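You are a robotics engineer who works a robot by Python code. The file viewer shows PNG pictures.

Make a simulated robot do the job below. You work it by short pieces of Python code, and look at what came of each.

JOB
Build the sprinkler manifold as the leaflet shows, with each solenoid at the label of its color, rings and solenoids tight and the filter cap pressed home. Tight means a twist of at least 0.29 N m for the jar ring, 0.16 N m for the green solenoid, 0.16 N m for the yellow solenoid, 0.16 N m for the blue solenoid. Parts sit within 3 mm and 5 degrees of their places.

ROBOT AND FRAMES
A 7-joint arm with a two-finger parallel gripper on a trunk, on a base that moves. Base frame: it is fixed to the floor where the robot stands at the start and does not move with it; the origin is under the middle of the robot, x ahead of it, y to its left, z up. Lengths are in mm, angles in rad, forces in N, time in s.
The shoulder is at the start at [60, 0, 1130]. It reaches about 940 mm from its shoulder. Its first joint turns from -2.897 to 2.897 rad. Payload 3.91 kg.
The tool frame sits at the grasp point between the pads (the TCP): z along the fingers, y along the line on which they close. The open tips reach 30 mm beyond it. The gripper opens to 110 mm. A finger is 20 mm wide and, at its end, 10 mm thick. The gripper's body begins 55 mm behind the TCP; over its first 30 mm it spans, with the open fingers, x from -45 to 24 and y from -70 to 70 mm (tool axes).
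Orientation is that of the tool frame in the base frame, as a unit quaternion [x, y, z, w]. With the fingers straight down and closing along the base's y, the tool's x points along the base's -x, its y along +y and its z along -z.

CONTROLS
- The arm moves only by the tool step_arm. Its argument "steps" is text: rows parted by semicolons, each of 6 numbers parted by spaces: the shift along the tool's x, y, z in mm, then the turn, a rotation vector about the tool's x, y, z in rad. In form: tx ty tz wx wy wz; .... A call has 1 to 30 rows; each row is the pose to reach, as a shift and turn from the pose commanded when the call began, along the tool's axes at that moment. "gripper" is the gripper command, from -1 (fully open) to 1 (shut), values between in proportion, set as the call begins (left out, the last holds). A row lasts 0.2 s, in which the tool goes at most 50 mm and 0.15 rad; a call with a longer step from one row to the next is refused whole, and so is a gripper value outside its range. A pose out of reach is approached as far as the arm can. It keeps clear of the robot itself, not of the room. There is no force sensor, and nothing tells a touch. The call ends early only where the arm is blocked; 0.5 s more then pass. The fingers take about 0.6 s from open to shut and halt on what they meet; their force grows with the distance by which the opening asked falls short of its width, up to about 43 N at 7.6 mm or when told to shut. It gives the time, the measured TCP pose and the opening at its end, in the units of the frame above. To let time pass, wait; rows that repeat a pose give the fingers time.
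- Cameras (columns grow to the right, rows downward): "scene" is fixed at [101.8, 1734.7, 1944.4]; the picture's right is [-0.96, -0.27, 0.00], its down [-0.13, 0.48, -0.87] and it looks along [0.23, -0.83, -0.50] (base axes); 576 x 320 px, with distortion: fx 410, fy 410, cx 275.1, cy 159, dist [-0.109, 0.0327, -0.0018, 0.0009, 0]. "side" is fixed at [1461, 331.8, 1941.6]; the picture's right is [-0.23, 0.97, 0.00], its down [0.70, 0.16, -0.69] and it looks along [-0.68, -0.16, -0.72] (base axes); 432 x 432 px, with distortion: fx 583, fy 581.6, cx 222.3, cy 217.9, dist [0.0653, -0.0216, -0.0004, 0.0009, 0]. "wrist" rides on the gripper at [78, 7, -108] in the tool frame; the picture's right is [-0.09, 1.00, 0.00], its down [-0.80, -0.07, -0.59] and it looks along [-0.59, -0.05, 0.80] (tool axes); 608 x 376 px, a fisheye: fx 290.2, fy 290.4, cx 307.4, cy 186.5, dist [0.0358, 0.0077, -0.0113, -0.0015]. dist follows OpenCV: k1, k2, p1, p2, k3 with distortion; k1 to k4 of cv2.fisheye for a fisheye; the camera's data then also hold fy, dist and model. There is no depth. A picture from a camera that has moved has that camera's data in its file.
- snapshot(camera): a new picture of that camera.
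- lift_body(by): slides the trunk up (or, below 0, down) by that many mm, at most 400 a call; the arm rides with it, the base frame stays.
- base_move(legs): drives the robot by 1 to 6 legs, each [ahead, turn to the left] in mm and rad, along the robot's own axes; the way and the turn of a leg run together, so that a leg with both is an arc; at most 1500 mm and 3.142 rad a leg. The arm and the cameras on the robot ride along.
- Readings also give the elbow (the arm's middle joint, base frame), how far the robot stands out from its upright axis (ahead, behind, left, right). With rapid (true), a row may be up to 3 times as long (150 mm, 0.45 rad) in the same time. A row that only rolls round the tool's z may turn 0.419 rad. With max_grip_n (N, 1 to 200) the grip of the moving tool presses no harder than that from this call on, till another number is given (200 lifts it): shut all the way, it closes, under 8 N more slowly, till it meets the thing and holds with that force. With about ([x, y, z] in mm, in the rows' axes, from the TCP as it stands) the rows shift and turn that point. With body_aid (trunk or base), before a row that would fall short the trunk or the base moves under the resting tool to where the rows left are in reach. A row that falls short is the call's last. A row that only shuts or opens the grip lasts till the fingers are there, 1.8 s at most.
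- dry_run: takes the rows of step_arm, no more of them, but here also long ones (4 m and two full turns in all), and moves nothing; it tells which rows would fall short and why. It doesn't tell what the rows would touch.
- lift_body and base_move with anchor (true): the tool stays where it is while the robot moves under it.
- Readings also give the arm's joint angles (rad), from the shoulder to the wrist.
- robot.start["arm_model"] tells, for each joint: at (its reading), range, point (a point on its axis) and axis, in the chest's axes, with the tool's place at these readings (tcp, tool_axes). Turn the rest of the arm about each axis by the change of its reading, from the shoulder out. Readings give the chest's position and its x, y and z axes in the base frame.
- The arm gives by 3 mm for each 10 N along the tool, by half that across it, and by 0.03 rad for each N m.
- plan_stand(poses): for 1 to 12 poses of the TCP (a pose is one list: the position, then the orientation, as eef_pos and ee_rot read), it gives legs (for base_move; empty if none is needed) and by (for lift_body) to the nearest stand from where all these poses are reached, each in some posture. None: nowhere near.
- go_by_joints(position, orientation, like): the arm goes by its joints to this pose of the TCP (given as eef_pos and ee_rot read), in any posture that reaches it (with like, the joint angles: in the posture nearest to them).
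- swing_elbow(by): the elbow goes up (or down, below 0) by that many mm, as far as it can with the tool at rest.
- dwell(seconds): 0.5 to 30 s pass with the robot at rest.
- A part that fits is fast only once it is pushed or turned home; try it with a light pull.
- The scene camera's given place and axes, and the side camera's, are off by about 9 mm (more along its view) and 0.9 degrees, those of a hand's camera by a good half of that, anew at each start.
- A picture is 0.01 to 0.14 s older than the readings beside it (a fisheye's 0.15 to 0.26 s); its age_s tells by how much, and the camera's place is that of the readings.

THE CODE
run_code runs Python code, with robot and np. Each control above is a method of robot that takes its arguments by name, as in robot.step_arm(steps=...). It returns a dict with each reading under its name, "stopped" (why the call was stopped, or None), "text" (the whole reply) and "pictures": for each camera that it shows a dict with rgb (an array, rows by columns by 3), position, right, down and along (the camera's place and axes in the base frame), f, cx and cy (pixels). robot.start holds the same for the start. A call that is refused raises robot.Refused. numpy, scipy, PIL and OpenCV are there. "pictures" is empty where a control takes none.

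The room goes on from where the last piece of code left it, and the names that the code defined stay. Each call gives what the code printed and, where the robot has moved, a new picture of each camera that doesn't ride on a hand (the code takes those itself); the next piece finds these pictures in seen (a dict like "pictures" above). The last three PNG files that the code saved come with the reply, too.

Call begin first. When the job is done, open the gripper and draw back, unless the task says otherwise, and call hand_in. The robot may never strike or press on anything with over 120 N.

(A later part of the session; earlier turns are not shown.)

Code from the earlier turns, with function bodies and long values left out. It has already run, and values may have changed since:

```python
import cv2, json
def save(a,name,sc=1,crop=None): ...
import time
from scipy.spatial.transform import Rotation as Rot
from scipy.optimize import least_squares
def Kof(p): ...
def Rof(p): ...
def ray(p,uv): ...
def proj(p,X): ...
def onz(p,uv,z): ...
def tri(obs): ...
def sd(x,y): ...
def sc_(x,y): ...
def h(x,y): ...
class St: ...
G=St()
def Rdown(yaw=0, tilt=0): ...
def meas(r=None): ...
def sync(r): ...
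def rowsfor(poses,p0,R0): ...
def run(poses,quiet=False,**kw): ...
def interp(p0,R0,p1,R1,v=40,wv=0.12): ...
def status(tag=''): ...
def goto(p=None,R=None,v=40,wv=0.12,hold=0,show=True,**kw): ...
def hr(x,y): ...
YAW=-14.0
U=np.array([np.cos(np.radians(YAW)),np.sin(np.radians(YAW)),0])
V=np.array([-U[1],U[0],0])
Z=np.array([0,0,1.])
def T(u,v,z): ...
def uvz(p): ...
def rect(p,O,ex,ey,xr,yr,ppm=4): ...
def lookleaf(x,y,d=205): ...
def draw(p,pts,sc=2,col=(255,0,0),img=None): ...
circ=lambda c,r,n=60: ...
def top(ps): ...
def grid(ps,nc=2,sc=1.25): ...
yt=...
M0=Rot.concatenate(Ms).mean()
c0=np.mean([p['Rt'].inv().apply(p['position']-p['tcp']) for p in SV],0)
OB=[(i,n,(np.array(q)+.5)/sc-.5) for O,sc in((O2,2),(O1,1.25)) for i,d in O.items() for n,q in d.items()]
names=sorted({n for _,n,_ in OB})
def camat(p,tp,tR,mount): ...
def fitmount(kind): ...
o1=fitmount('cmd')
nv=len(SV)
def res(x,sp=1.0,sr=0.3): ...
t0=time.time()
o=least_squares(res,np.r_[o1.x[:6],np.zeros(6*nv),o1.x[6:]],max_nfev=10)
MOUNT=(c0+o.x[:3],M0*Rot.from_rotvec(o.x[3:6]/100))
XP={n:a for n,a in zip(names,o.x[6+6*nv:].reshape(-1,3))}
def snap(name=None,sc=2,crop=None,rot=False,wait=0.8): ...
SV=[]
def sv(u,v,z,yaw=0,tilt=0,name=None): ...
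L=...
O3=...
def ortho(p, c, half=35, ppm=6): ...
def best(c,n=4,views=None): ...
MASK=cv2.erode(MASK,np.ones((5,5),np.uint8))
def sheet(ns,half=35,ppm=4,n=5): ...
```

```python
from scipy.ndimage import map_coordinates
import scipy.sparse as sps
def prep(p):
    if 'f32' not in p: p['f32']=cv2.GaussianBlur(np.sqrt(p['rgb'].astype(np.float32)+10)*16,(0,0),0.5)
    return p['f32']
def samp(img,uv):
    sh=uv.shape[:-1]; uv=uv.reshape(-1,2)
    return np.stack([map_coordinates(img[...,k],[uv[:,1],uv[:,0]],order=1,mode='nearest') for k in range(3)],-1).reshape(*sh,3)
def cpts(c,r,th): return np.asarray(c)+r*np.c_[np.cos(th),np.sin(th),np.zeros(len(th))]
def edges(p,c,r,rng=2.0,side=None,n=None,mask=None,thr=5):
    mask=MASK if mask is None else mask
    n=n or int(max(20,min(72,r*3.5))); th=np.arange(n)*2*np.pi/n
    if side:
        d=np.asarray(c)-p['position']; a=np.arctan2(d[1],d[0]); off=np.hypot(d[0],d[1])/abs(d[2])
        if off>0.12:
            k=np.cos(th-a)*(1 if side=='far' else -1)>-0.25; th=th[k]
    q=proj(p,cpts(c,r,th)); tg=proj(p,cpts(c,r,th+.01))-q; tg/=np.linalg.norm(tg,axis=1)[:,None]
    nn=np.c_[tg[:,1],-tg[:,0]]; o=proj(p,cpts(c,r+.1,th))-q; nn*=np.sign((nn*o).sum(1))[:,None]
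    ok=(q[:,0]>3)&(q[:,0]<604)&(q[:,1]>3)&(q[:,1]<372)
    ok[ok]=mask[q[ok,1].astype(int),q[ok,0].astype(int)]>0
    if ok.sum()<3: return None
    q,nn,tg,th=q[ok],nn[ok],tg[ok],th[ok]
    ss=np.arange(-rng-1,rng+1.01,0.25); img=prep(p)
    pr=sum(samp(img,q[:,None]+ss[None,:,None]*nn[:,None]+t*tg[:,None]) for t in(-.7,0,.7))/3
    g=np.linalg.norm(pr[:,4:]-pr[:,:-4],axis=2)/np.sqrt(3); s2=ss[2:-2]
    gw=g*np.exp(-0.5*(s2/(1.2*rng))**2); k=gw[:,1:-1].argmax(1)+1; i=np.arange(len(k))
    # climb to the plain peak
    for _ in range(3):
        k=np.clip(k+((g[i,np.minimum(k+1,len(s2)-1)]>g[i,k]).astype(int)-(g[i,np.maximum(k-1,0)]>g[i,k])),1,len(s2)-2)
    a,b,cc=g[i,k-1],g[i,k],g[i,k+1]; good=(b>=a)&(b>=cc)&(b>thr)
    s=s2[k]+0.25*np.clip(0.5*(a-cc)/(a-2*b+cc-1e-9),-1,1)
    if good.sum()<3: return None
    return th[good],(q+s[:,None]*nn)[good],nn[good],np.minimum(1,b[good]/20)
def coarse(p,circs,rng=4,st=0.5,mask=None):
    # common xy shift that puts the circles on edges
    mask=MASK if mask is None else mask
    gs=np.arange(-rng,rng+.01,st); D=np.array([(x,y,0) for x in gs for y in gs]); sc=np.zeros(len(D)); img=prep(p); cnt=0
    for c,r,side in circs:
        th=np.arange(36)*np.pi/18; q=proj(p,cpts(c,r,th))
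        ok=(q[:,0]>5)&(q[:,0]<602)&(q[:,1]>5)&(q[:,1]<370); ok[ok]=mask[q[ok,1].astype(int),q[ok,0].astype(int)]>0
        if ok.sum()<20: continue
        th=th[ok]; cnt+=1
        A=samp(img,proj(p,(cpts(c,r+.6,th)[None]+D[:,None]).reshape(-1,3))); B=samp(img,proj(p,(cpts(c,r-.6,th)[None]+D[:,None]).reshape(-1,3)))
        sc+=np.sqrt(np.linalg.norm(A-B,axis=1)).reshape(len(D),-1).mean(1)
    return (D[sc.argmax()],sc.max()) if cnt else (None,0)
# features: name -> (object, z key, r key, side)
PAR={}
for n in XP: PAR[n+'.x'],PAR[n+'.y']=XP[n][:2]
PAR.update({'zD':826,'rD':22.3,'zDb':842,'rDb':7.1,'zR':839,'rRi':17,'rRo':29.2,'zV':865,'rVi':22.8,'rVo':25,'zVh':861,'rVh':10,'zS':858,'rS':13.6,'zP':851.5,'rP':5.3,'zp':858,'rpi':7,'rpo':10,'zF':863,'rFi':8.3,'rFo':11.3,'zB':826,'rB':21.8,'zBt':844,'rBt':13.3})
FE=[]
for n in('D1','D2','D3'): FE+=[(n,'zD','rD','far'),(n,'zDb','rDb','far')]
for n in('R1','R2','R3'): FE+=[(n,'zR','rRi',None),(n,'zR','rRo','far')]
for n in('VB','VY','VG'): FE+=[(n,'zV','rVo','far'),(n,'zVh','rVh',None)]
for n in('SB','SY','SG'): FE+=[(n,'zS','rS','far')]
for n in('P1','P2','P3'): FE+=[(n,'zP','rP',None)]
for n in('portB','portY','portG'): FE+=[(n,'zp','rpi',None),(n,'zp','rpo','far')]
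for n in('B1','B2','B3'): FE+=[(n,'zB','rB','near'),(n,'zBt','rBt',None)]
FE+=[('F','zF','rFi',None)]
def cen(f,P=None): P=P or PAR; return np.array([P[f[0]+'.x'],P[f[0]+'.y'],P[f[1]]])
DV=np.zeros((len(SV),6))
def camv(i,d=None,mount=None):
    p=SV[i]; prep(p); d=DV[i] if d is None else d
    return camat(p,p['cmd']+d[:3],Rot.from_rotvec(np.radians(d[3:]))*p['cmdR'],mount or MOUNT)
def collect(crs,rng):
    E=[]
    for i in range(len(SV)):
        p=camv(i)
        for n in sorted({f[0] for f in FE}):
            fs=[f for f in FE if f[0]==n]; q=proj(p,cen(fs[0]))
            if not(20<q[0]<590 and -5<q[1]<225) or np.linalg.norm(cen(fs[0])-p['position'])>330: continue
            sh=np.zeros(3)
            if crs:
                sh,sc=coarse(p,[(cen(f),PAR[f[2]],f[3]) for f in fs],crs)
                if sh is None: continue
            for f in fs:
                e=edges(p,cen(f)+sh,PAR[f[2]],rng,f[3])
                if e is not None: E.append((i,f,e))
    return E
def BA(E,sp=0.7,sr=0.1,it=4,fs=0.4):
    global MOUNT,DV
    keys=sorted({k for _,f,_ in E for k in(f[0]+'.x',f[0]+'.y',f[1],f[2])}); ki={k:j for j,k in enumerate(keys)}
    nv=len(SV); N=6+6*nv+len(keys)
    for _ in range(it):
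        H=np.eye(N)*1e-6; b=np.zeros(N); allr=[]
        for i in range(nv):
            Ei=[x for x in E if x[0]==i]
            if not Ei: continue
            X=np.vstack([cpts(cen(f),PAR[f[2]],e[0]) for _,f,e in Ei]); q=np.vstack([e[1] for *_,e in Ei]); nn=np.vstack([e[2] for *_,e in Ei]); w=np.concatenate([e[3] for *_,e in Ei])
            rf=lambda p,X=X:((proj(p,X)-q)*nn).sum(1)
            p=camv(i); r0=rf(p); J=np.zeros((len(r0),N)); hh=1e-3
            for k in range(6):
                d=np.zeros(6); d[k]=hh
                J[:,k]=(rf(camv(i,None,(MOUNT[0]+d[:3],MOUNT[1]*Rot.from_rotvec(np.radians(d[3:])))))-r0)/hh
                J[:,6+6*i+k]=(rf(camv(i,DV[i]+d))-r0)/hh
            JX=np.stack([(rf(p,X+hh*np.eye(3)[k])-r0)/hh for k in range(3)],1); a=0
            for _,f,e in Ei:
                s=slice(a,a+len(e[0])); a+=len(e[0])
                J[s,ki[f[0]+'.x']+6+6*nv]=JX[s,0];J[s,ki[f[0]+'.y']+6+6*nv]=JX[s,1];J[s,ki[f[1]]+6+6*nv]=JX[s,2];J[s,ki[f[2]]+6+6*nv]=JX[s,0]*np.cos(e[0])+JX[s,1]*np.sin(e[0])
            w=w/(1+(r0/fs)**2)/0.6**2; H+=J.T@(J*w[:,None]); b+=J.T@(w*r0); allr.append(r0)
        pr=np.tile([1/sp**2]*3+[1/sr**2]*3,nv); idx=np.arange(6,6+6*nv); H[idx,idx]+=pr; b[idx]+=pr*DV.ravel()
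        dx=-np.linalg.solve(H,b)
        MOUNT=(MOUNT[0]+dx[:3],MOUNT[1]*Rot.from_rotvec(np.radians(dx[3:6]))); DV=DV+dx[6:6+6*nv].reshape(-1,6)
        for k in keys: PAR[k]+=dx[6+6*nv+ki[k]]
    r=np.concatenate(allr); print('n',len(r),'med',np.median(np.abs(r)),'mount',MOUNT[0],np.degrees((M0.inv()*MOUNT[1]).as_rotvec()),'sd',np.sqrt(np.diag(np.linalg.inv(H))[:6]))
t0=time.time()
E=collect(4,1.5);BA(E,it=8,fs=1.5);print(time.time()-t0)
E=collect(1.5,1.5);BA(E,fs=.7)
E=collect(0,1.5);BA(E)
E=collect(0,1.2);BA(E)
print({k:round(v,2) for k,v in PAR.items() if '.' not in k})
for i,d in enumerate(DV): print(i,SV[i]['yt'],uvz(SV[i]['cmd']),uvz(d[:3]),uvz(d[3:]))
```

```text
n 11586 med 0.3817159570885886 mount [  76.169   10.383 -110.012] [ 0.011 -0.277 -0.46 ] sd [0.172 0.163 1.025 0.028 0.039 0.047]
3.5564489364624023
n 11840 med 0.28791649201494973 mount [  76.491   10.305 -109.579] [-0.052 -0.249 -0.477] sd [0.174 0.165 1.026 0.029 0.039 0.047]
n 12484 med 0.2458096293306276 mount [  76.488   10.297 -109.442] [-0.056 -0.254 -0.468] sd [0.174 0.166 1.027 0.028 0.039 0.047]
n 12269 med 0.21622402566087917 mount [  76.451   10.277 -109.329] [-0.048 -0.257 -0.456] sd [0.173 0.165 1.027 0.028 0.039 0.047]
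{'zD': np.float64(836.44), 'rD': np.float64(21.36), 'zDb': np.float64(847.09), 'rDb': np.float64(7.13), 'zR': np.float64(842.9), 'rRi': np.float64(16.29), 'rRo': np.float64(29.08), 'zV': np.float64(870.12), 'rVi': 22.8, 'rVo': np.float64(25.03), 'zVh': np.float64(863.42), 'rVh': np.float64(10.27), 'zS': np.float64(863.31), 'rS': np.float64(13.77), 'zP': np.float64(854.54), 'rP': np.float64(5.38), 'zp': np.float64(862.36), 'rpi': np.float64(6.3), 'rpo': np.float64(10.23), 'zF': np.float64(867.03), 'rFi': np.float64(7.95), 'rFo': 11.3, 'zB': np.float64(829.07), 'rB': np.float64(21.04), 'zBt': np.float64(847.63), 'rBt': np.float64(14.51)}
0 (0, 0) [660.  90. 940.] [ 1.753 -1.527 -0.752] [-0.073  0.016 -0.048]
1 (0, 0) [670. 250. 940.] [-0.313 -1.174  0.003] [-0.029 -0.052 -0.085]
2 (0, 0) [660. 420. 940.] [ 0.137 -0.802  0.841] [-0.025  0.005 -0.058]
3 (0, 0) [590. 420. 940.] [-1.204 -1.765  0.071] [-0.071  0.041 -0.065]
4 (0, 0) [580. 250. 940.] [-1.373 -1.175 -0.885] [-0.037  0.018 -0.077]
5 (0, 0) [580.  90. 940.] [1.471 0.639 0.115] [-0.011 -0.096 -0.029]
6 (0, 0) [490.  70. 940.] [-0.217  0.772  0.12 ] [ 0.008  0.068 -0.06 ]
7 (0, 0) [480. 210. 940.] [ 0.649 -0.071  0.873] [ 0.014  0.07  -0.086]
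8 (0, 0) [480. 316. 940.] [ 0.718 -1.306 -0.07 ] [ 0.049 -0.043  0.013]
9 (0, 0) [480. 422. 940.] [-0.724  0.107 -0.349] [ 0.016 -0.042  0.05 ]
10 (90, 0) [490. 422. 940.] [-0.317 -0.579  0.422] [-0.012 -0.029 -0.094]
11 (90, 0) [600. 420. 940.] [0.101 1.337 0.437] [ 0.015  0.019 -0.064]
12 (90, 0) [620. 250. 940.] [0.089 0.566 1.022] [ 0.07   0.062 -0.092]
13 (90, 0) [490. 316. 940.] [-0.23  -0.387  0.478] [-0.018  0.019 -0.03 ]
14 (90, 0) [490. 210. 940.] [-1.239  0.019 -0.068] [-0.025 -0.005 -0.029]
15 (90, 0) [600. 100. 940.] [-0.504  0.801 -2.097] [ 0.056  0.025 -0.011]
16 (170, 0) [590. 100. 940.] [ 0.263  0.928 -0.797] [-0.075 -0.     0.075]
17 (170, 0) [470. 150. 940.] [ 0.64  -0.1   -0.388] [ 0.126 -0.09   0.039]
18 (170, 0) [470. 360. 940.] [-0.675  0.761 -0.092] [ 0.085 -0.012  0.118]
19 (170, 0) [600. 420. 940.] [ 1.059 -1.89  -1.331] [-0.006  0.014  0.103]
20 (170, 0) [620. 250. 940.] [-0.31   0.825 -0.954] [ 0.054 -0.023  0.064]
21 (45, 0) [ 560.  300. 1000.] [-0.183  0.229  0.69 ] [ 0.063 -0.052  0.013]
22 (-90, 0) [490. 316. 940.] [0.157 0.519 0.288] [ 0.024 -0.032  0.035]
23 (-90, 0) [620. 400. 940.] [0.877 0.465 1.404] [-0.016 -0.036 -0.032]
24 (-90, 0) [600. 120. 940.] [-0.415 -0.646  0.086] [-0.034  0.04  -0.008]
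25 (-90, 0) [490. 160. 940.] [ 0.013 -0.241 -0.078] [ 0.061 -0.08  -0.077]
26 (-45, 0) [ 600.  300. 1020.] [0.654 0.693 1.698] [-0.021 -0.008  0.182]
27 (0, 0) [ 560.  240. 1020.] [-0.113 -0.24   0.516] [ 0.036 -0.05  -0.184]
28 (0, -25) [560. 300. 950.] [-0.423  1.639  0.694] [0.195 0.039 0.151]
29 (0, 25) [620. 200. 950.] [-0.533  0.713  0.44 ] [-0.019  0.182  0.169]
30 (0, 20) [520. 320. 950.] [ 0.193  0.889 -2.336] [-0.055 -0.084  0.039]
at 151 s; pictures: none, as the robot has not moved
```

```python
def localize(p,fe=None,mask=None,sr=0.08,verbose=False,crs=True):
    fe=fe or FE; d=np.zeros(6); prep(p)
    cam=lambda d:camat(p,p['cmd']+d[:3],Rot.from_rotvec(np.radians(d[3:]))*p['cmdR'],MOUNT)
    q=cam(d)
    vis=[f for f in fe if 10<proj(q,cen(f))[0]<600 and -15<proj(q,cen(f))[1]<230 and np.linalg.norm(cen(f)-q['position'])<300]
    if crs:
        sh,_=coarse(q,[(cen(f),PAR[f[2]],f[3]) for f in vis],3,.5,mask)
        if sh is not None: d[:3]=-sh
    for rng,fs in((2.5,1.5),(1.8,.7),(1.2,.4)):
        q=cam(d); Es=[(f,edges(q,cen(f),PAR[f[2]],rng,f[3],mask=mask)) for f in vis]; Es=[x for x in Es if x[1] is not None]
        X=np.vstack([cpts(cen(f),PAR[f[2]],e[0]) for f,e in Es]); uv=np.vstack([e[1] for _,e in Es]); nn=np.vstack([e[2] for _,e in Es]); w0=np.concatenate([e[3] for _,e in Es])
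        rf=lambda d:((proj(cam(d),X)-uv)*nn).sum(1)
        for _ in range(4):
            r0=rf(d); J=np.stack([(rf(d+1e-3*np.eye(6)[k])-r0)/1e-3 for k in range(6)],1); w=w0/(1+(r0/fs)**2)/.36
            pr=np.array([1/9]*3+[1/sr**2]*3); H=J.T@(J*w[:,None])+np.diag(pr); d=d-np.linalg.solve(H,J.T@(w*r0)+pr*d)
    q=cam(d); q['d']=d; q['true']=p['cmd']+d[:3]; q['med']=np.median(np.abs(r0)); q['n']=len(r0)
    if verbose: print('loc',uvz(d[:3]),uvz(d[3:]),'n',len(r0),'med %.2f'%q['med'],'| read',uvz(p['tcp']-p['cmd']))
    return q
for n in sorted(XP):
    if n+'.x' in PAR: print(n,uvz(np.array([PAR[n+'.x'],PAR[n+'.y'],0]))[:2])
goto(T(620,400,930),Rdown(YAW),show=False)
def t(tag): print(tag,end=' '); return localize(snap(),verbose=True)
t('first');t('dwell')
for k in range(3): goto(show=False); t('zero move')
for k in range(4): goto(G.p+0.5*U,show=False); t('0.5u')
for k in range(4): goto(G.p-3*Z,show=False); t('-3z')
for k in range(3): goto(G.p+12*Z,show=False,v=3); t('+12z'); goto(G.p-12*Z,show=False,v=3); t('-12z')
```

```text
B1 [435.022  30.953]
B2 [607.675 181.051]
B3 [679.762 412.659]
D1 [601.701 349.066]
D2 [600.902 417.051]
D3 [600.042 485.13 ]
F [611.663  22.658]
P1 [588.107  64.058]
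P2 [587.401 104.121]
P3 [587.114 143.899]
R1 [666.182 102.592]
R2 [671.401 185.049]
R3 [637.852 271.663]
RC [676.728  26.235]
S1 [641.026  33.631]
S2 [645.529 480.762]
S3 [677.502 467.933]
SB [655.063 356.145]
SG [488.427  33.689]
SY [548.498  34.484]
VB [487.501 213.742]
VG [484.802 423.678]
VY [486.183 318.737]
WS [488.469 127.635]
portB [422.705 212.979]
portG [419.875 422.856]
portY [421.059 317.964]
scrA [402.029  94.464]
scrB [501.383  96.044]
scrC [394.86  468.369]
scrD [495.912 470.118]
scrE [562.244 515.372]
scrF [699.718 516.583]
first loc [-0.837  1.083  0.248] [ 0.073 -0.06  -0.091] n 359 med 0.22 | read [-0.602  0.544  0.3  ]
dwell loc [-0.838  1.05   0.311] [ 0.074 -0.055 -0.087] n 362 med 0.22 | read [-0.626  0.641  0.3  ]
zero move loc [-0.833  1.023  0.317] [ 0.076 -0.055 -0.087] n 361 med 0.21 | read [-0.602  0.544  0.3  ]
zero move loc [-0.832  1.02   0.288] [ 0.08  -0.06  -0.081] n 365 med 0.21 | read [-0.602  0.544  0.3  ]
zero move loc [-0.857  1.043  0.276] [ 0.075 -0.063 -0.09 ] n 366 med 0.21 | read [-0.626  0.641  0.3  ]
0.5u loc [-0.796  0.324  0.093] [ 0.061 -0.049 -0.09 ] n 355 med 0.20 | read [-0.326 -0.912 -0.8  ]
0.5u loc [-0.349  0.943 -0.095] [ 0.059 -0.052 -0.096] n 363 med 0.20 | read [-0.049  0.519  0.   ]
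0.5u loc [-0.259  0.222  0.855] [ 0.058 -0.055 -0.084] n 363 med 0.20 | read [-0.429 -0.379  1.1  ]
0.5u loc [-0.773  0.22   0.856] [ 0.062 -0.053 -0.088] n 364 med 0.20 | read [-0.929 -0.379  1.1  ]
-3z loc [-0.678  0.334  0.729] [ 0.056 -0.025 -0.081] n 350 med 0.21 | read [0.285 0.542 1.3  ]
-3z loc [-0.536  0.444  0.57 ] [ 0.07  -0.002 -0.082] n 359 med 0.22 | read [-0.104 -0.379  1.5  ]
-3z loc [-0.52   0.558  0.882] [ 0.069 -0.028 -0.067] n 399 med 0.24 | read [-0.734  0.494  1.9  ]
-3z loc [-0.436  0.662  0.769] [ 0.084  0.012 -0.057] n 383 med 0.22 | read [-0.492  0.349  0.6  ]
+12z loc [-0.134  1.077  0.11 ] [ 0.054 -0.043 -0.078] n 366 med 0.19 | read [ 0.625  1.658 -1.   ]
-12z loc [-0.746  0.887  0.162] [ 0.07   0.004 -0.071] n 387 med 0.21 | read [-0.079  0.348  0.2  ]
+12z loc [-1.609  0.922  0.164] [ 0.054 -0.048 -0.087] n 356 med 0.20 | read [0.018 0.372 0.2  ]
-12z loc [-0.572  1.799  0.188] [ 0.073 -0.003 -0.071] n 387 med 0.21 | read [-1.655  1.295  0.   ]
+12z loc [0.175 1.113 0.711] [ 0.054 -0.051 -0.081] n 361 med 0.21 | read [0.769 0.251 0.5  ]
-12z loc [-0.23   1.117  0.623] [ 0.068  0.003 -0.068] n 384 med 0.21 | read [0.528 1.633 0.9  ]
at 179 s; pictures: scene, side
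```

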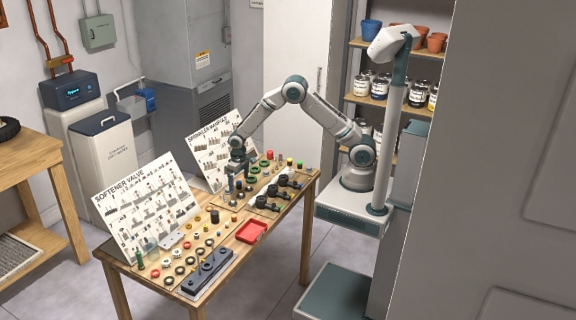

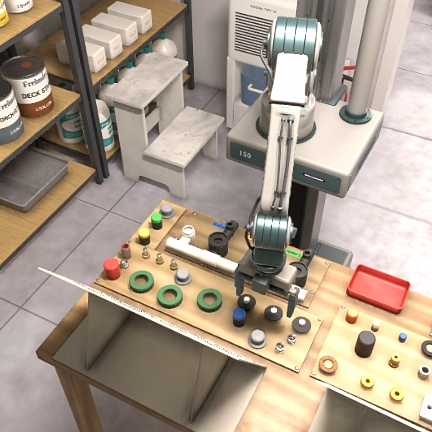

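```python
OV=[]
goto(T(600,440,960),Rdown(YAW),show=False)
goto(T(610,440,935),Rdown(YAW,42),show=False); OV.append(localize(snap(),verbose=True))
goto(T(610,80,935),Rdown(YAW,42),show=False); OV.append(localize(snap(),verbose=True))
goto(T(480,180,950),Rdown(YAW,30),show=False); OV.append(localize(snap(),verbose=True))
for p,n in zip(OV,'abc'): save(p['rgb'],n+'.png',3,(60,0,560,200))
```

```text
loc [-1.791  0.083  0.713] [-0.02   0.056  0.142] n 347 med 0.23 | read [-0.423  0.763  1.9  ]
loc [-2.979  1.083  0.361] [-0.196  0.096  0.124] n 402 med 0.32 | read [-1.136  0.695  0.8  ]
loc [2.211 1.131 1.159] [-0.043 -0.009  0.007] n 80 med 0.61 | read [ 14.807 -10.975  -0.7  ]
at 188 s; pictures: scene, side, a.png, b.png, c.png
```

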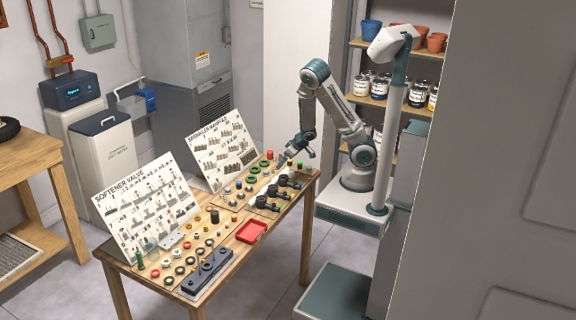

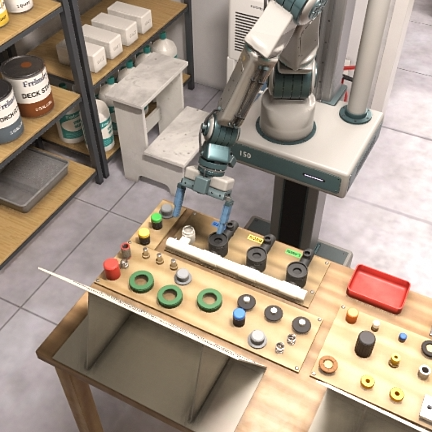

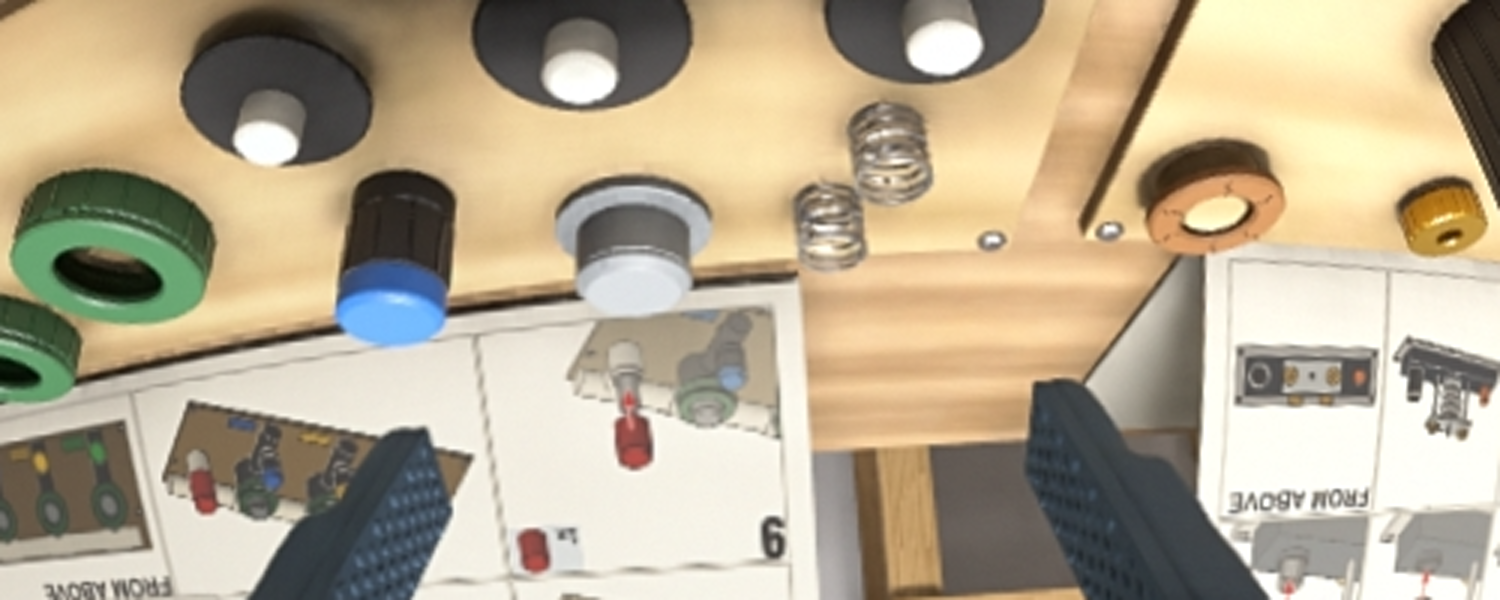

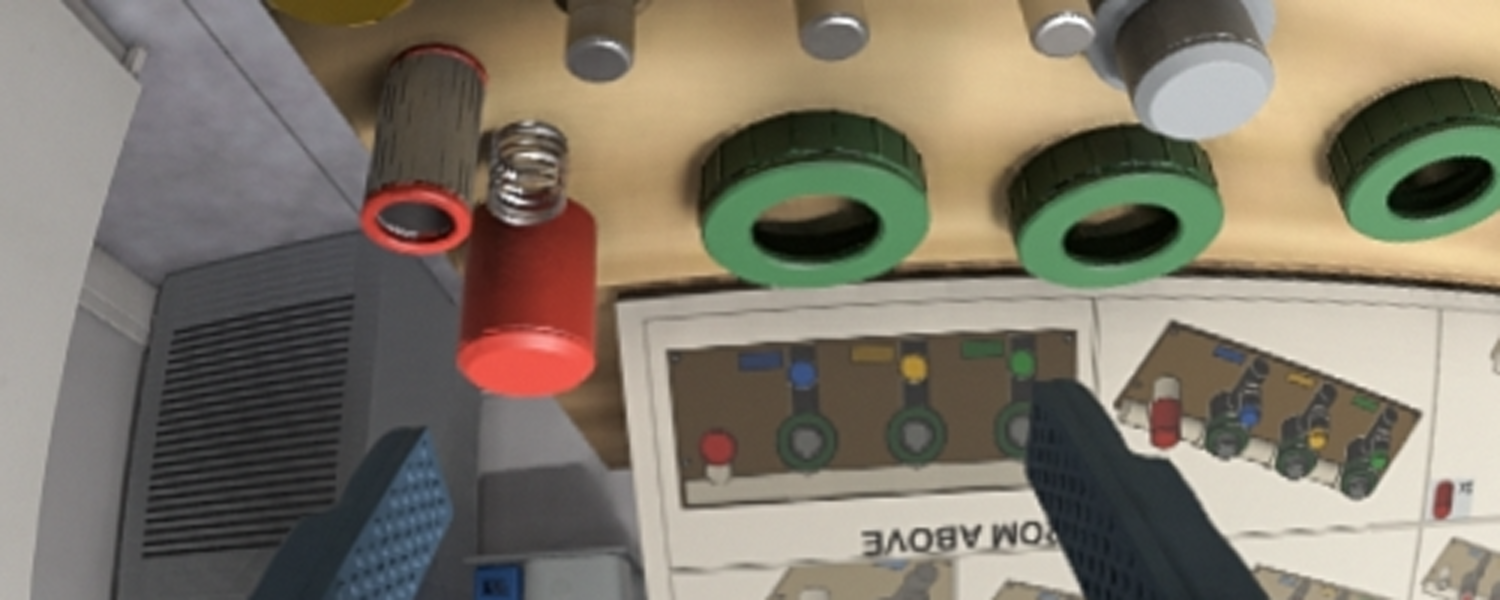

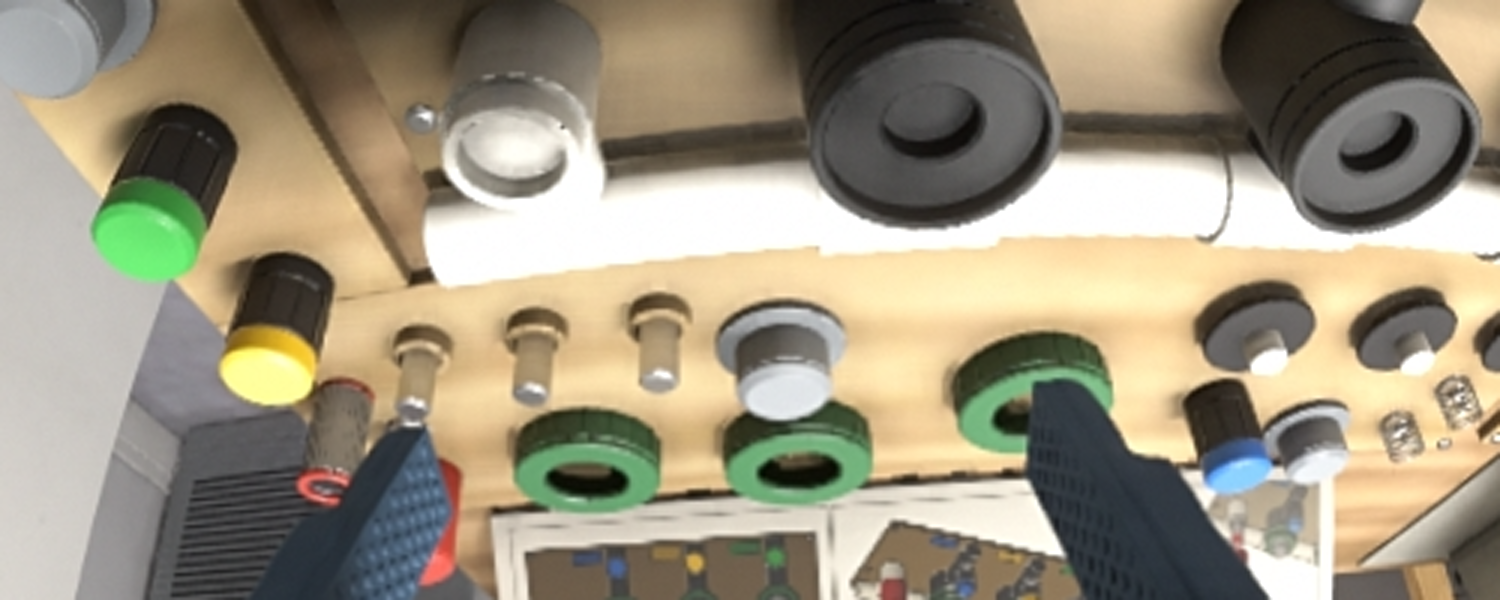

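```python
print(G.last['text'])
r=goto(T(560,180,970),Rdown(YAW,15))
print(r['text'])
```

```text
time: 187.9
eef_pos: [521.0, 44.3, 949.3]
ee_rot: [0.117, 0.956, -0.033, 0.268]
opening: 110.2
joint angles: [-0.459, 0.525, -0.707, 2.562, -0.773, -0.555, 0.717]
elbow: [378.2, 209.8, 1446.0]
trunk travel left (down, up): [-575.0, 35.0]
robot x, y, heading: [105.2, 201.8, -0.25]
stands out: [469.0, 250.0, 258.0, 258.0]
chest position: [104.9, 204.9, 1129.6]
chest axes: [[0.9691, -0.2466, 0.0], [0.2466, 0.9691, -0.0001], [0.0001, 0.0001, 1.0]]
 t 189.3 pos [598.   25.8 969.5] err [ 11.088 -13.377  -0.5  ] rerr(deg) [-0.057 -1.204  0.111] open 110.2 q [-0.365, 0.538, -0.586, 2.164, -2.152, -0.389, 2.119]
time: 189.3
eef_pos: [598.0, 25.8, 969.5]
ee_rot: [0.12, 0.983, -0.015, 0.14]
opening: 110.2
joint angles: [-0.365, 0.538, -0.586, 2.164, -2.152, -0.389, 2.119]
elbow: [387.2, 193.6, 1439.3]
joints allow a turn about the tool's z of: [1.047, -5.76]
trunk travel left (down, up): [-575.0, 35.0]
robot x, y, heading: [105.2, 201.8, -0.25]
stands out: [549.0, 250.0, 258.0, 258.0]
chest position: [103.8, 203.3, 1131.3]
chest axes: [[0.9691, -0.2466, 0.0002], [0.2466, 0.9691, 0.0005], [-0.0003, -0.0004, 1.0]]
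at 189 s; pictures: scene, side
```

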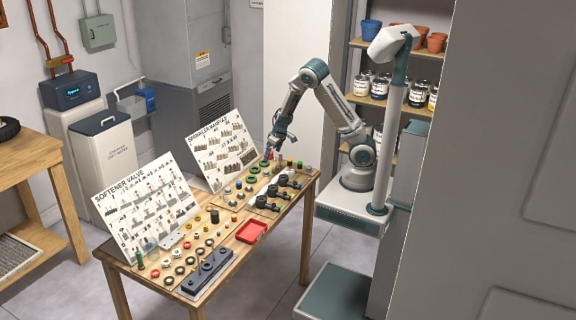

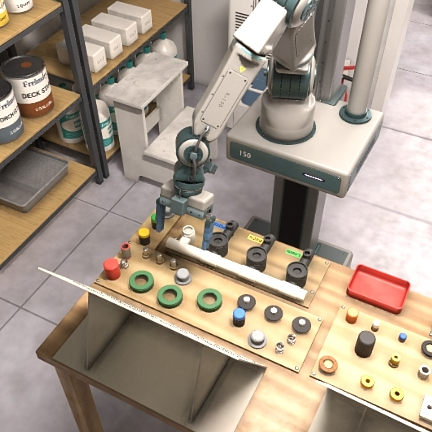

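```python
sync(G.last)
goto(G.p+[0,30,90])
P0=T(580,260,1050);R0=Rdown(YAW)
r=robot.go_by_joints(position=list(P0),orientation=list(R0.as_quat()),like=[0.0,0.45,0.0,1.9,0,0.8,0.0])
print(r['text']); G.last=r; G.p=P0.copy(); G.R=R0
def run(poses,tol=4,**kw):
    r=robot.step_arm(steps=rowsfor(poses,G.p,G.R),**kw)
    G.last=r; G.p=np.array(poses[-1][0],float); G.R=poses[-1][1]
    pm,Rm=meas(r); e=np.linalg.norm(pm-G.p); a=np.degrees((Rm*G.R.inv()).magnitude())
    extra=[l for l in r['text'].split('\n') if l.split(':')[0] not in r]
    if r['stopped'] or extra:
        print('STOPPED:',r['stopped'],extra,'err',uvz(pm-G.p),a); 
        if r['stopped']: G.p,G.R=pm,Rm
    elif e>tol or a>1.5: print('note: off by',uvz(pm-G.p),'deg %.1f'%a)
    return r
goto(T(600,380,940)); q=localize(snap(),verbose=True)
goto(T(490,300,940)); q=localize(snap(),verbose=True)
goto(T(620,200,940)); q=localize(snap(),verbose=True)
```

```text
t 190.4 pos [ 597.7   57.3 1058.4] err [-0.3  1.5 -1.1] rerr(deg) [-0.08   0.01  -0.241] open 110.2 q [-0.721, 0.387, -0.913, 2.14, -2.47, -0.564, 2.485]
time: 194.2
eef_pos: [626.1, 110.8, 1049.7]
ee_rot: [0.122, 0.992, 0.002, 0.001]
opening: 110.2
joint angles: [-0.049, 0.41, 0.042, 1.899, -0.017, 0.833, 0.094]
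elbow: [343.9, 152.6, 1466.1]
trunk travel left (down, up): [-575.0, 35.0]
robot x, y, heading: [105.2, 201.8, -0.25]
stands out: [578.0, 250.0, 258.0, 258.0]
chest position: [104.6, 204.1, 1130.4]
chest axes: [[0.9691, -0.2466, -0.0001], [0.2466, 0.9691, 0.0002], [0.0001, -0.0002, 1.0]]
 t 195.7 pos [672.  223.3 938.8] err [-2.108 -0.259 -1.2  ] rerr(deg) [ 0.     0.    -0.136] open 110.2 q [-0.284, 0.684, 0.042, 1.806, -0.047, 0.651, 0.351]
loc [-2.021 -0.077 -0.776] [ 0.072 -0.057 -0.037] n 338 med 0.15 | read [-1.885 -0.737 -1.2  ]
 t 197.7 pos [547.  174.2 939.6] err [-1.021  1.653 -0.4  ] rerr(deg) [-0.014 -0.114 -0.009] open 110.2 q [-0.169, 0.478, 0.045, 2.248, -0.049, 0.414, 0.248]
loc [-1.161  1.297 -0.487] [ 0.078 -0.015 -0.017] n 334 med 0.26 | read [-0.906  1.478 -0.3  ]
 t 200.0 pos [649.7  45.  941. ] err [-0.268  0.932  1.   ] rerr(deg) [ 0.     0.    -0.009] open 110.2 q [0.08, 0.675, 0.054, 1.817, -0.054, 0.651, 0.002]
loc [-0.53   1.649  1.675] [ 0.036  0.056 -0.079] n 461 med 0.20 | read [-0.534  1.034  1.   ]
at 201 s; pictures: scene, side
```

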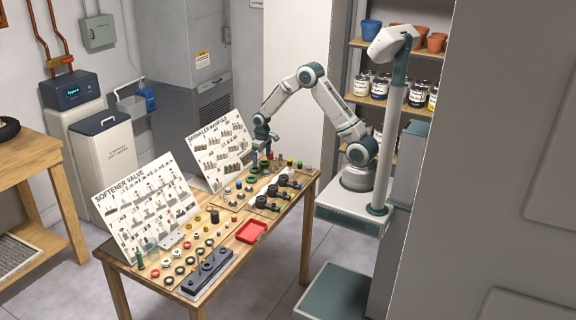

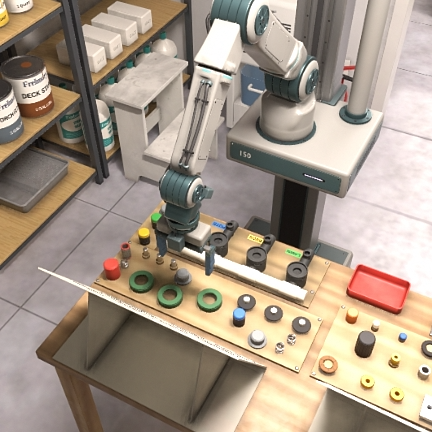

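```python
goto(T(620,260,1060),show=False)
r=robot.lift_body(by=-90); G.last=r; G.p=G.p-90*Z; status()
def grip(w=None,force=None,g=None,n=1):
    g=1-2*w/110.2 if g is None else g
    kw={} if force is None else dict(max_grip_n=force)
    r=run([(G.p,G.R)]*n,gripper=float(np.clip(g,-1,1)),**kw); return r['opening']
FP={}
for wd in(110,70,40,20,0):
    print(wd,grip(wd)); FP[wd]=snap(); print(FP[wd]['open'])
def toolcam(p): return camat(p,np.zeros(3),Rot.identity(),MOUNT)
ims=[]
for wd in(110,40,20,0):
    p=FP[wd]; w2=p['open']/2
    pts=[(x,sy*(w2+dy),z) for sy in(-1,1) for x in(-10,10) for dy in(0,) for z in(30,20,10,0,-10)]+[(0,0,0),(0,0,30)]
    ims.append(draw(toolcam(p),pts,4)[440:960,560:1960])
save(np.vstack(ims[:2]),'a.png');save(np.vstack(ims[2:]),'b.png')
```

```text
t 203.7 pos [663.4 104.1 972.5] err [-1.083  1.815  2.5  ] rerr(deg) [ 0.     0.    -0.009] open 110.2 q [-0.042, 0.478, 0.049, 1.747, -0.028, 0.916, 0.099]
110 110.2
110.2
70 70.0
70.0
40 40.2
40.2
20 20.2
20.2
0 0.0
0.0
at 211 s; pictures: scene, side, a.png, b.png
```

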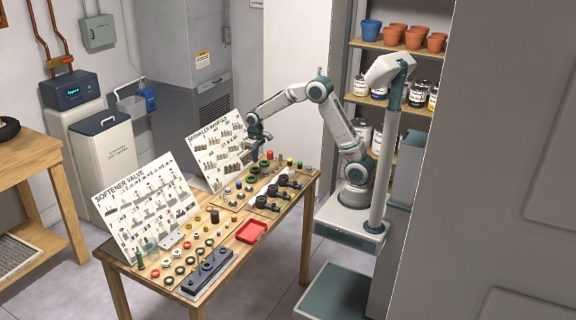

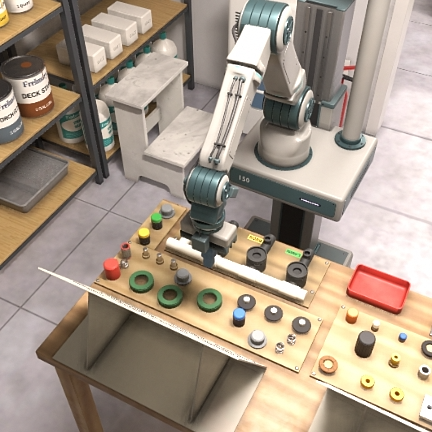

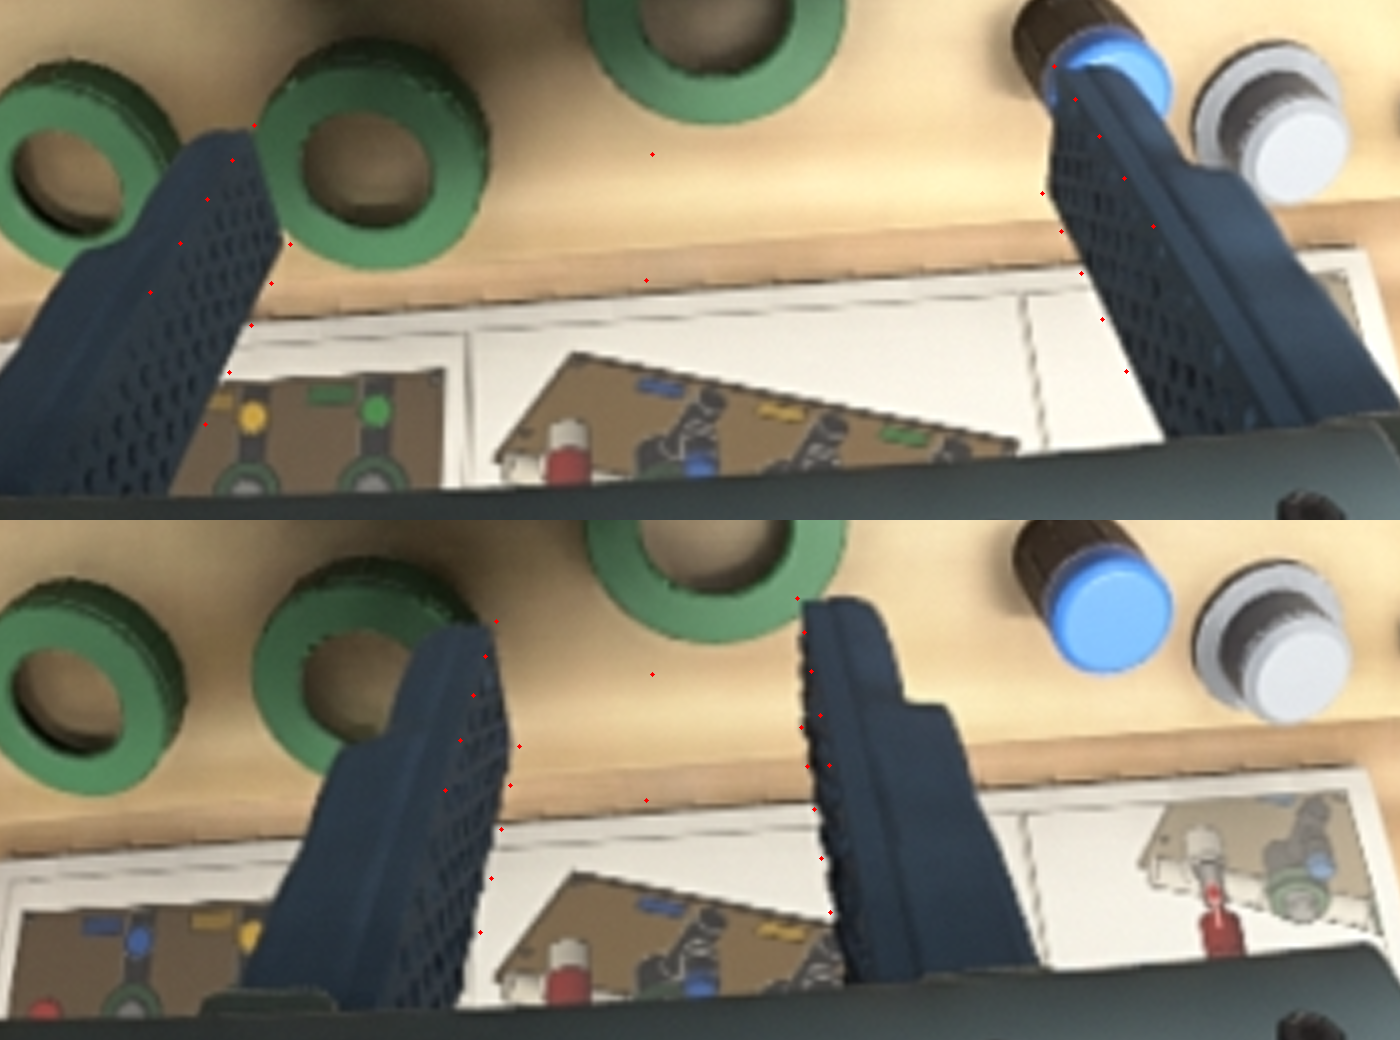

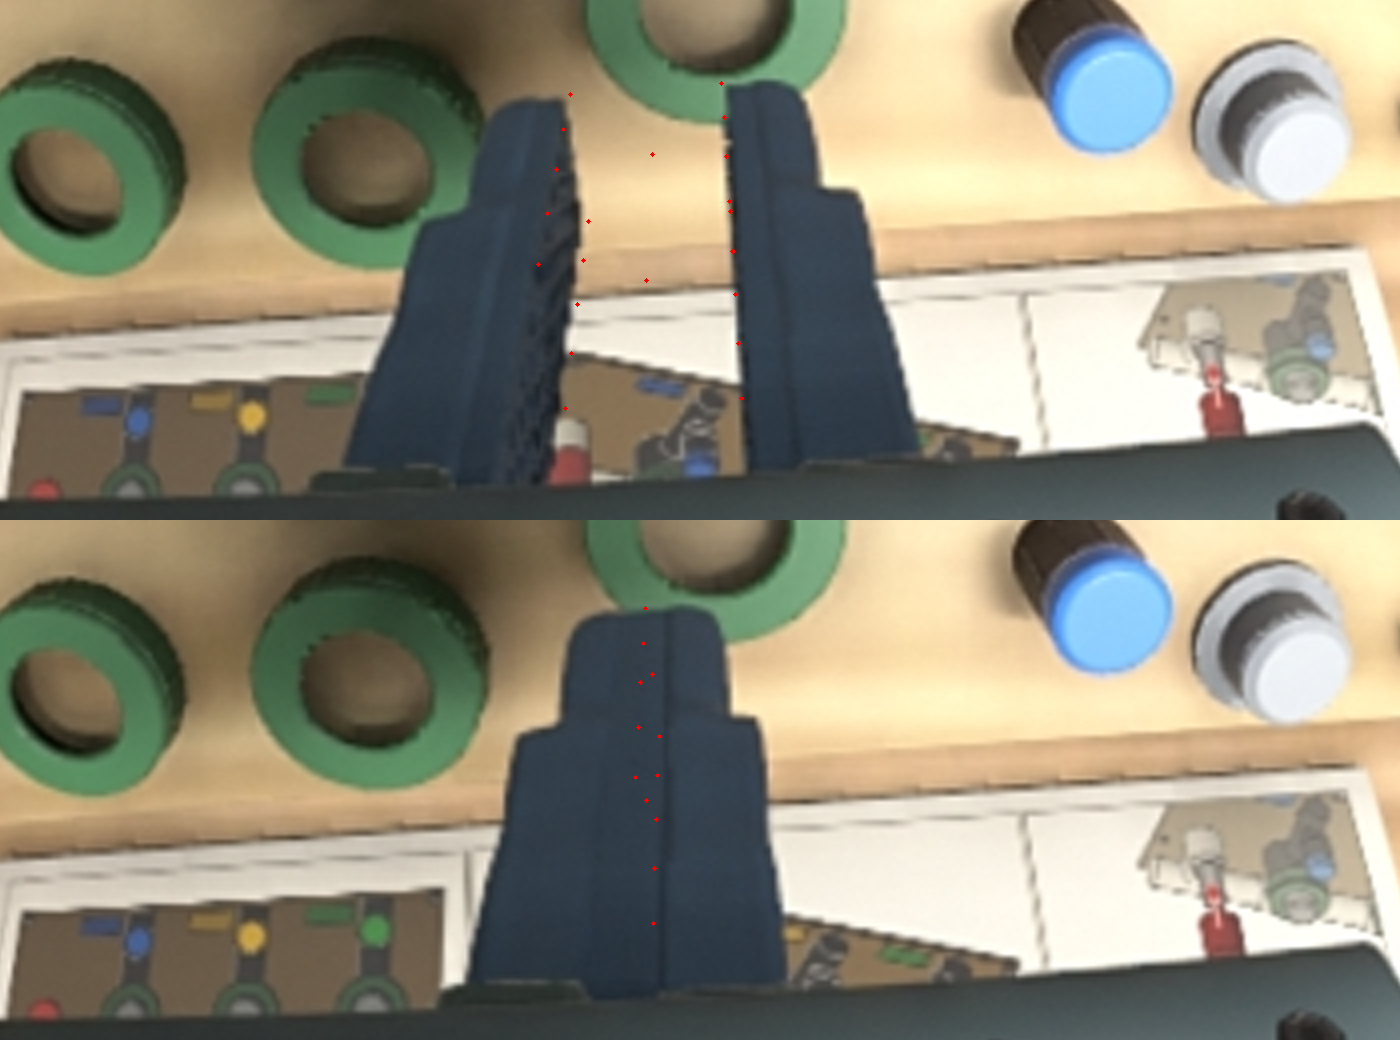

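```python
BODY=np.ones((376,608),np.uint8)
cv2.fillPoly(BODY,[np.array([(0,376),(90,270),(108,225),(300,221),(500,208),(608,376)])],0)
BODY[cv2.GaussianBlur(np.max([p['rgb'].max(2) for p in SV],0),(5,5),0)<25]=0
def mkmask(op,held=()):
    m=BODY.copy(); tc=toolcam(FP[0]); w2=op/2
    for sy in(-1,1):
        for z0,z1,th in((30.5,3,11),(6,-50,17)):
            pts=[(x,sy*(w2+dy),z) for x in(-10.5,10.5) for dy in(0,th) for z in np.linspace(z0,z1,5)]
            cv2.fillConvexPoly(m,cv2.convexHull(proj(tc,np.array(pts,float)).astype(np.int32)),0)
    for r,z0,z1 in held:
        pts=np.r_[circ([0,0,z0],r),circ([0,0,z1],r)]
        cv2.fillConvexPoly(m,cv2.convexHull(proj(tc,pts).astype(np.int32)),0)
    return cv2.erode(m,np.ones((7,7),np.uint8))
grip(110)
CV=[camv(i) for i in range(len(SV))]+OV[:2]
def fitcirc(c,r,side=None,views=None,fix='',rngs=(3,2,1.3),maxd=260,masks=None,minang=0):
    x=np.r_[c,r].astype(float); views=views or CV
    for rng in rngs:
        Es=[]
        for k,p in enumerate(views):
            if np.linalg.norm(p['position']-x[:3])>maxd: continue
            e=edges(p,x[:3],x[3],rng,side,mask=None if masks is None else masks[k])
            if e is not None: Es.append((p,e))
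        free=[k for k in range(4) if 'xyzr'[k] not in fix]
        def rf(y):
            z=x.copy(); z[free]=y
            return np.concatenate([((proj(p,cpts(z[:3],z[3],e[0]))-e[1])*e[2]).sum(1)*np.sqrt(e[3]) for p,e in Es])
        o=least_squares(rf,x[free],loss='cauchy',f_scale=rng/4); x[free]=o.x
    return x,np.median(np.abs(o.fun)),len(o.fun)
def xy(n): return np.array([PAR[n+'.x'],PAR[n+'.y'],0.])
def fc(tag,c,r,side=None,**kw):
    x,m,n=fitcirc(c,r,side,**kw); print(tag,uvz(x[:3]),'r %.2f med %.2f n %d'%(x[3],m,n)); return x
for n in('SB','SY','SG'): fc(n+' bottom',xy(n)+825*Z,13.5,'near')
for n in('R1','R3'): fc(n+' bottom',xy(n)+825*Z,29.5,'near')
for n in('D1','D2','D3'): fc(n+' disc',xy(n)+836.4*Z,21.4,'far'); fc(n+' disc near',xy(n)+834.4*Z,21.4,'near')
for n in('VB','VY','VG'): fc(n+' rim in',xy(n)+870*Z,22.5,'far'); fc(n+' rim out',xy(n)+870*Z,25,'far');fc(n+' hole',xy(n)+863.4*Z,10.2)
def zoomdraw(p,c,circs,half=45,sc=6):
    q=proj(p,c); x0,y0=int(q[0]-half),int(q[1]-half)
    M=np.array([[sc,0,-(x0-.5)*sc-.5],[0,sc,-(y0-.5)*sc-.5]],float)
    a=cv2.warpAffine(p['rgb'],M,(2*half*sc,2*half*sc),flags=cv2.INTER_CUBIC)
    for k,(cc,r) in enumerate(circs):
        for u in proj(p,circ(cc,r,36)): cv2.circle(a,tuple(np.round(M@np.r_[u,1]).astype(int)),1,[(255,0,0),(0,255,255),(255,0,255),(0,255,0)][k%4],-1)
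    return a
save(np.vstack([np.hstack([zoomdraw(OV[0],xy('D1')+835*Z,[(xy('D1')+836.4*Z,21.4),(xy('D1')+847*Z,7.1),(xy('D1')+836.4*Z,7.1)]),zoomdraw(OV[0],xy('B3')+835*Z,[(xy('B3')+829*Z,21),(xy('B3')+847.6*Z,14.5)]),zoomdraw(OV[0],xy('S2')+835*Z,[(xy('S2')+825*Z,9.5),(xy('S2')+845*Z,9.5)])]),
np.hstack([zoomdraw(CV[30],xy('VY')+860*Z,[(xy('VY')+870*Z,25),(xy('VY')+870*Z,22.5),(xy('VY')+863.4*Z,10.2)]),zoomdraw(CV[7],xy('VY')+860*Z,[(xy('VY')+870*Z,25),(xy('VY')+870*Z,22.5),(xy('VY')+863.4*Z,10.2)]),zoomdraw(CV[28],xy('VY')+860*Z,[(xy('VY')+870*Z,25),(xy('VY')+870*Z,22.5),(xy('VY')+863.4*Z,10.2)])])]),'a.png')
```

```text
SB bottom [655.137 356.071 828.077] r 13.80 med 0.15 n 179
SY bottom [548.683  34.323 827.825] r 14.00 med 0.24 n 64
SG bottom [488.561  33.745 828.289] r 13.80 med 0.13 n 76
R1 bottom [666.402 102.603 827.818] r 29.02 med 0.28 n 185
R3 bottom [637.906 271.665 828.738] r 29.11 med 0.24 n 218
D1 disc [601.715 349.07  836.431] r 21.36 med 0.10 n 440
D1 disc near [601.739 349.092 835.909] r 21.44 med 0.19 n 447
D2 disc [600.922 417.019 836.386] r 21.37 med 0.09 n 307
D2 disc near [600.958 417.013 835.881] r 21.43 med 0.13 n 268
D3 disc [600.059 485.097 836.526] r 21.36 med 0.08 n 200
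D3 disc near [600.083 485.011 835.108] r 21.46 med 0.15 n 162
VB rim in [487.443 213.794 869.808] r 22.59 med 0.15 n 430
VB rim out [488.567 212.736 869.685] r 24.05 med 0.38 n 391
VB hole [487.623 213.896 863.479] r 10.25 med 0.24 n 341
VY rim in [486.098 318.738 869.489] r 22.80 med 0.15 n 354
VY rim out [488.032 318.394 866.627] r 25.32 med 0.34 n 326
VY hole [486.254 318.933 863.499] r 10.36 med 0.33 n 314
VG rim in [484.846 423.649 869.847] r 22.70 med 0.14 n 311
VG rim out [485.802 422.766 869.456] r 23.93 med 0.34 n 303
VG hole [484.856 423.602 863.499] r 10.19 med 0.22 n 270
at 212 s; pictures: scene, side, a.png
```

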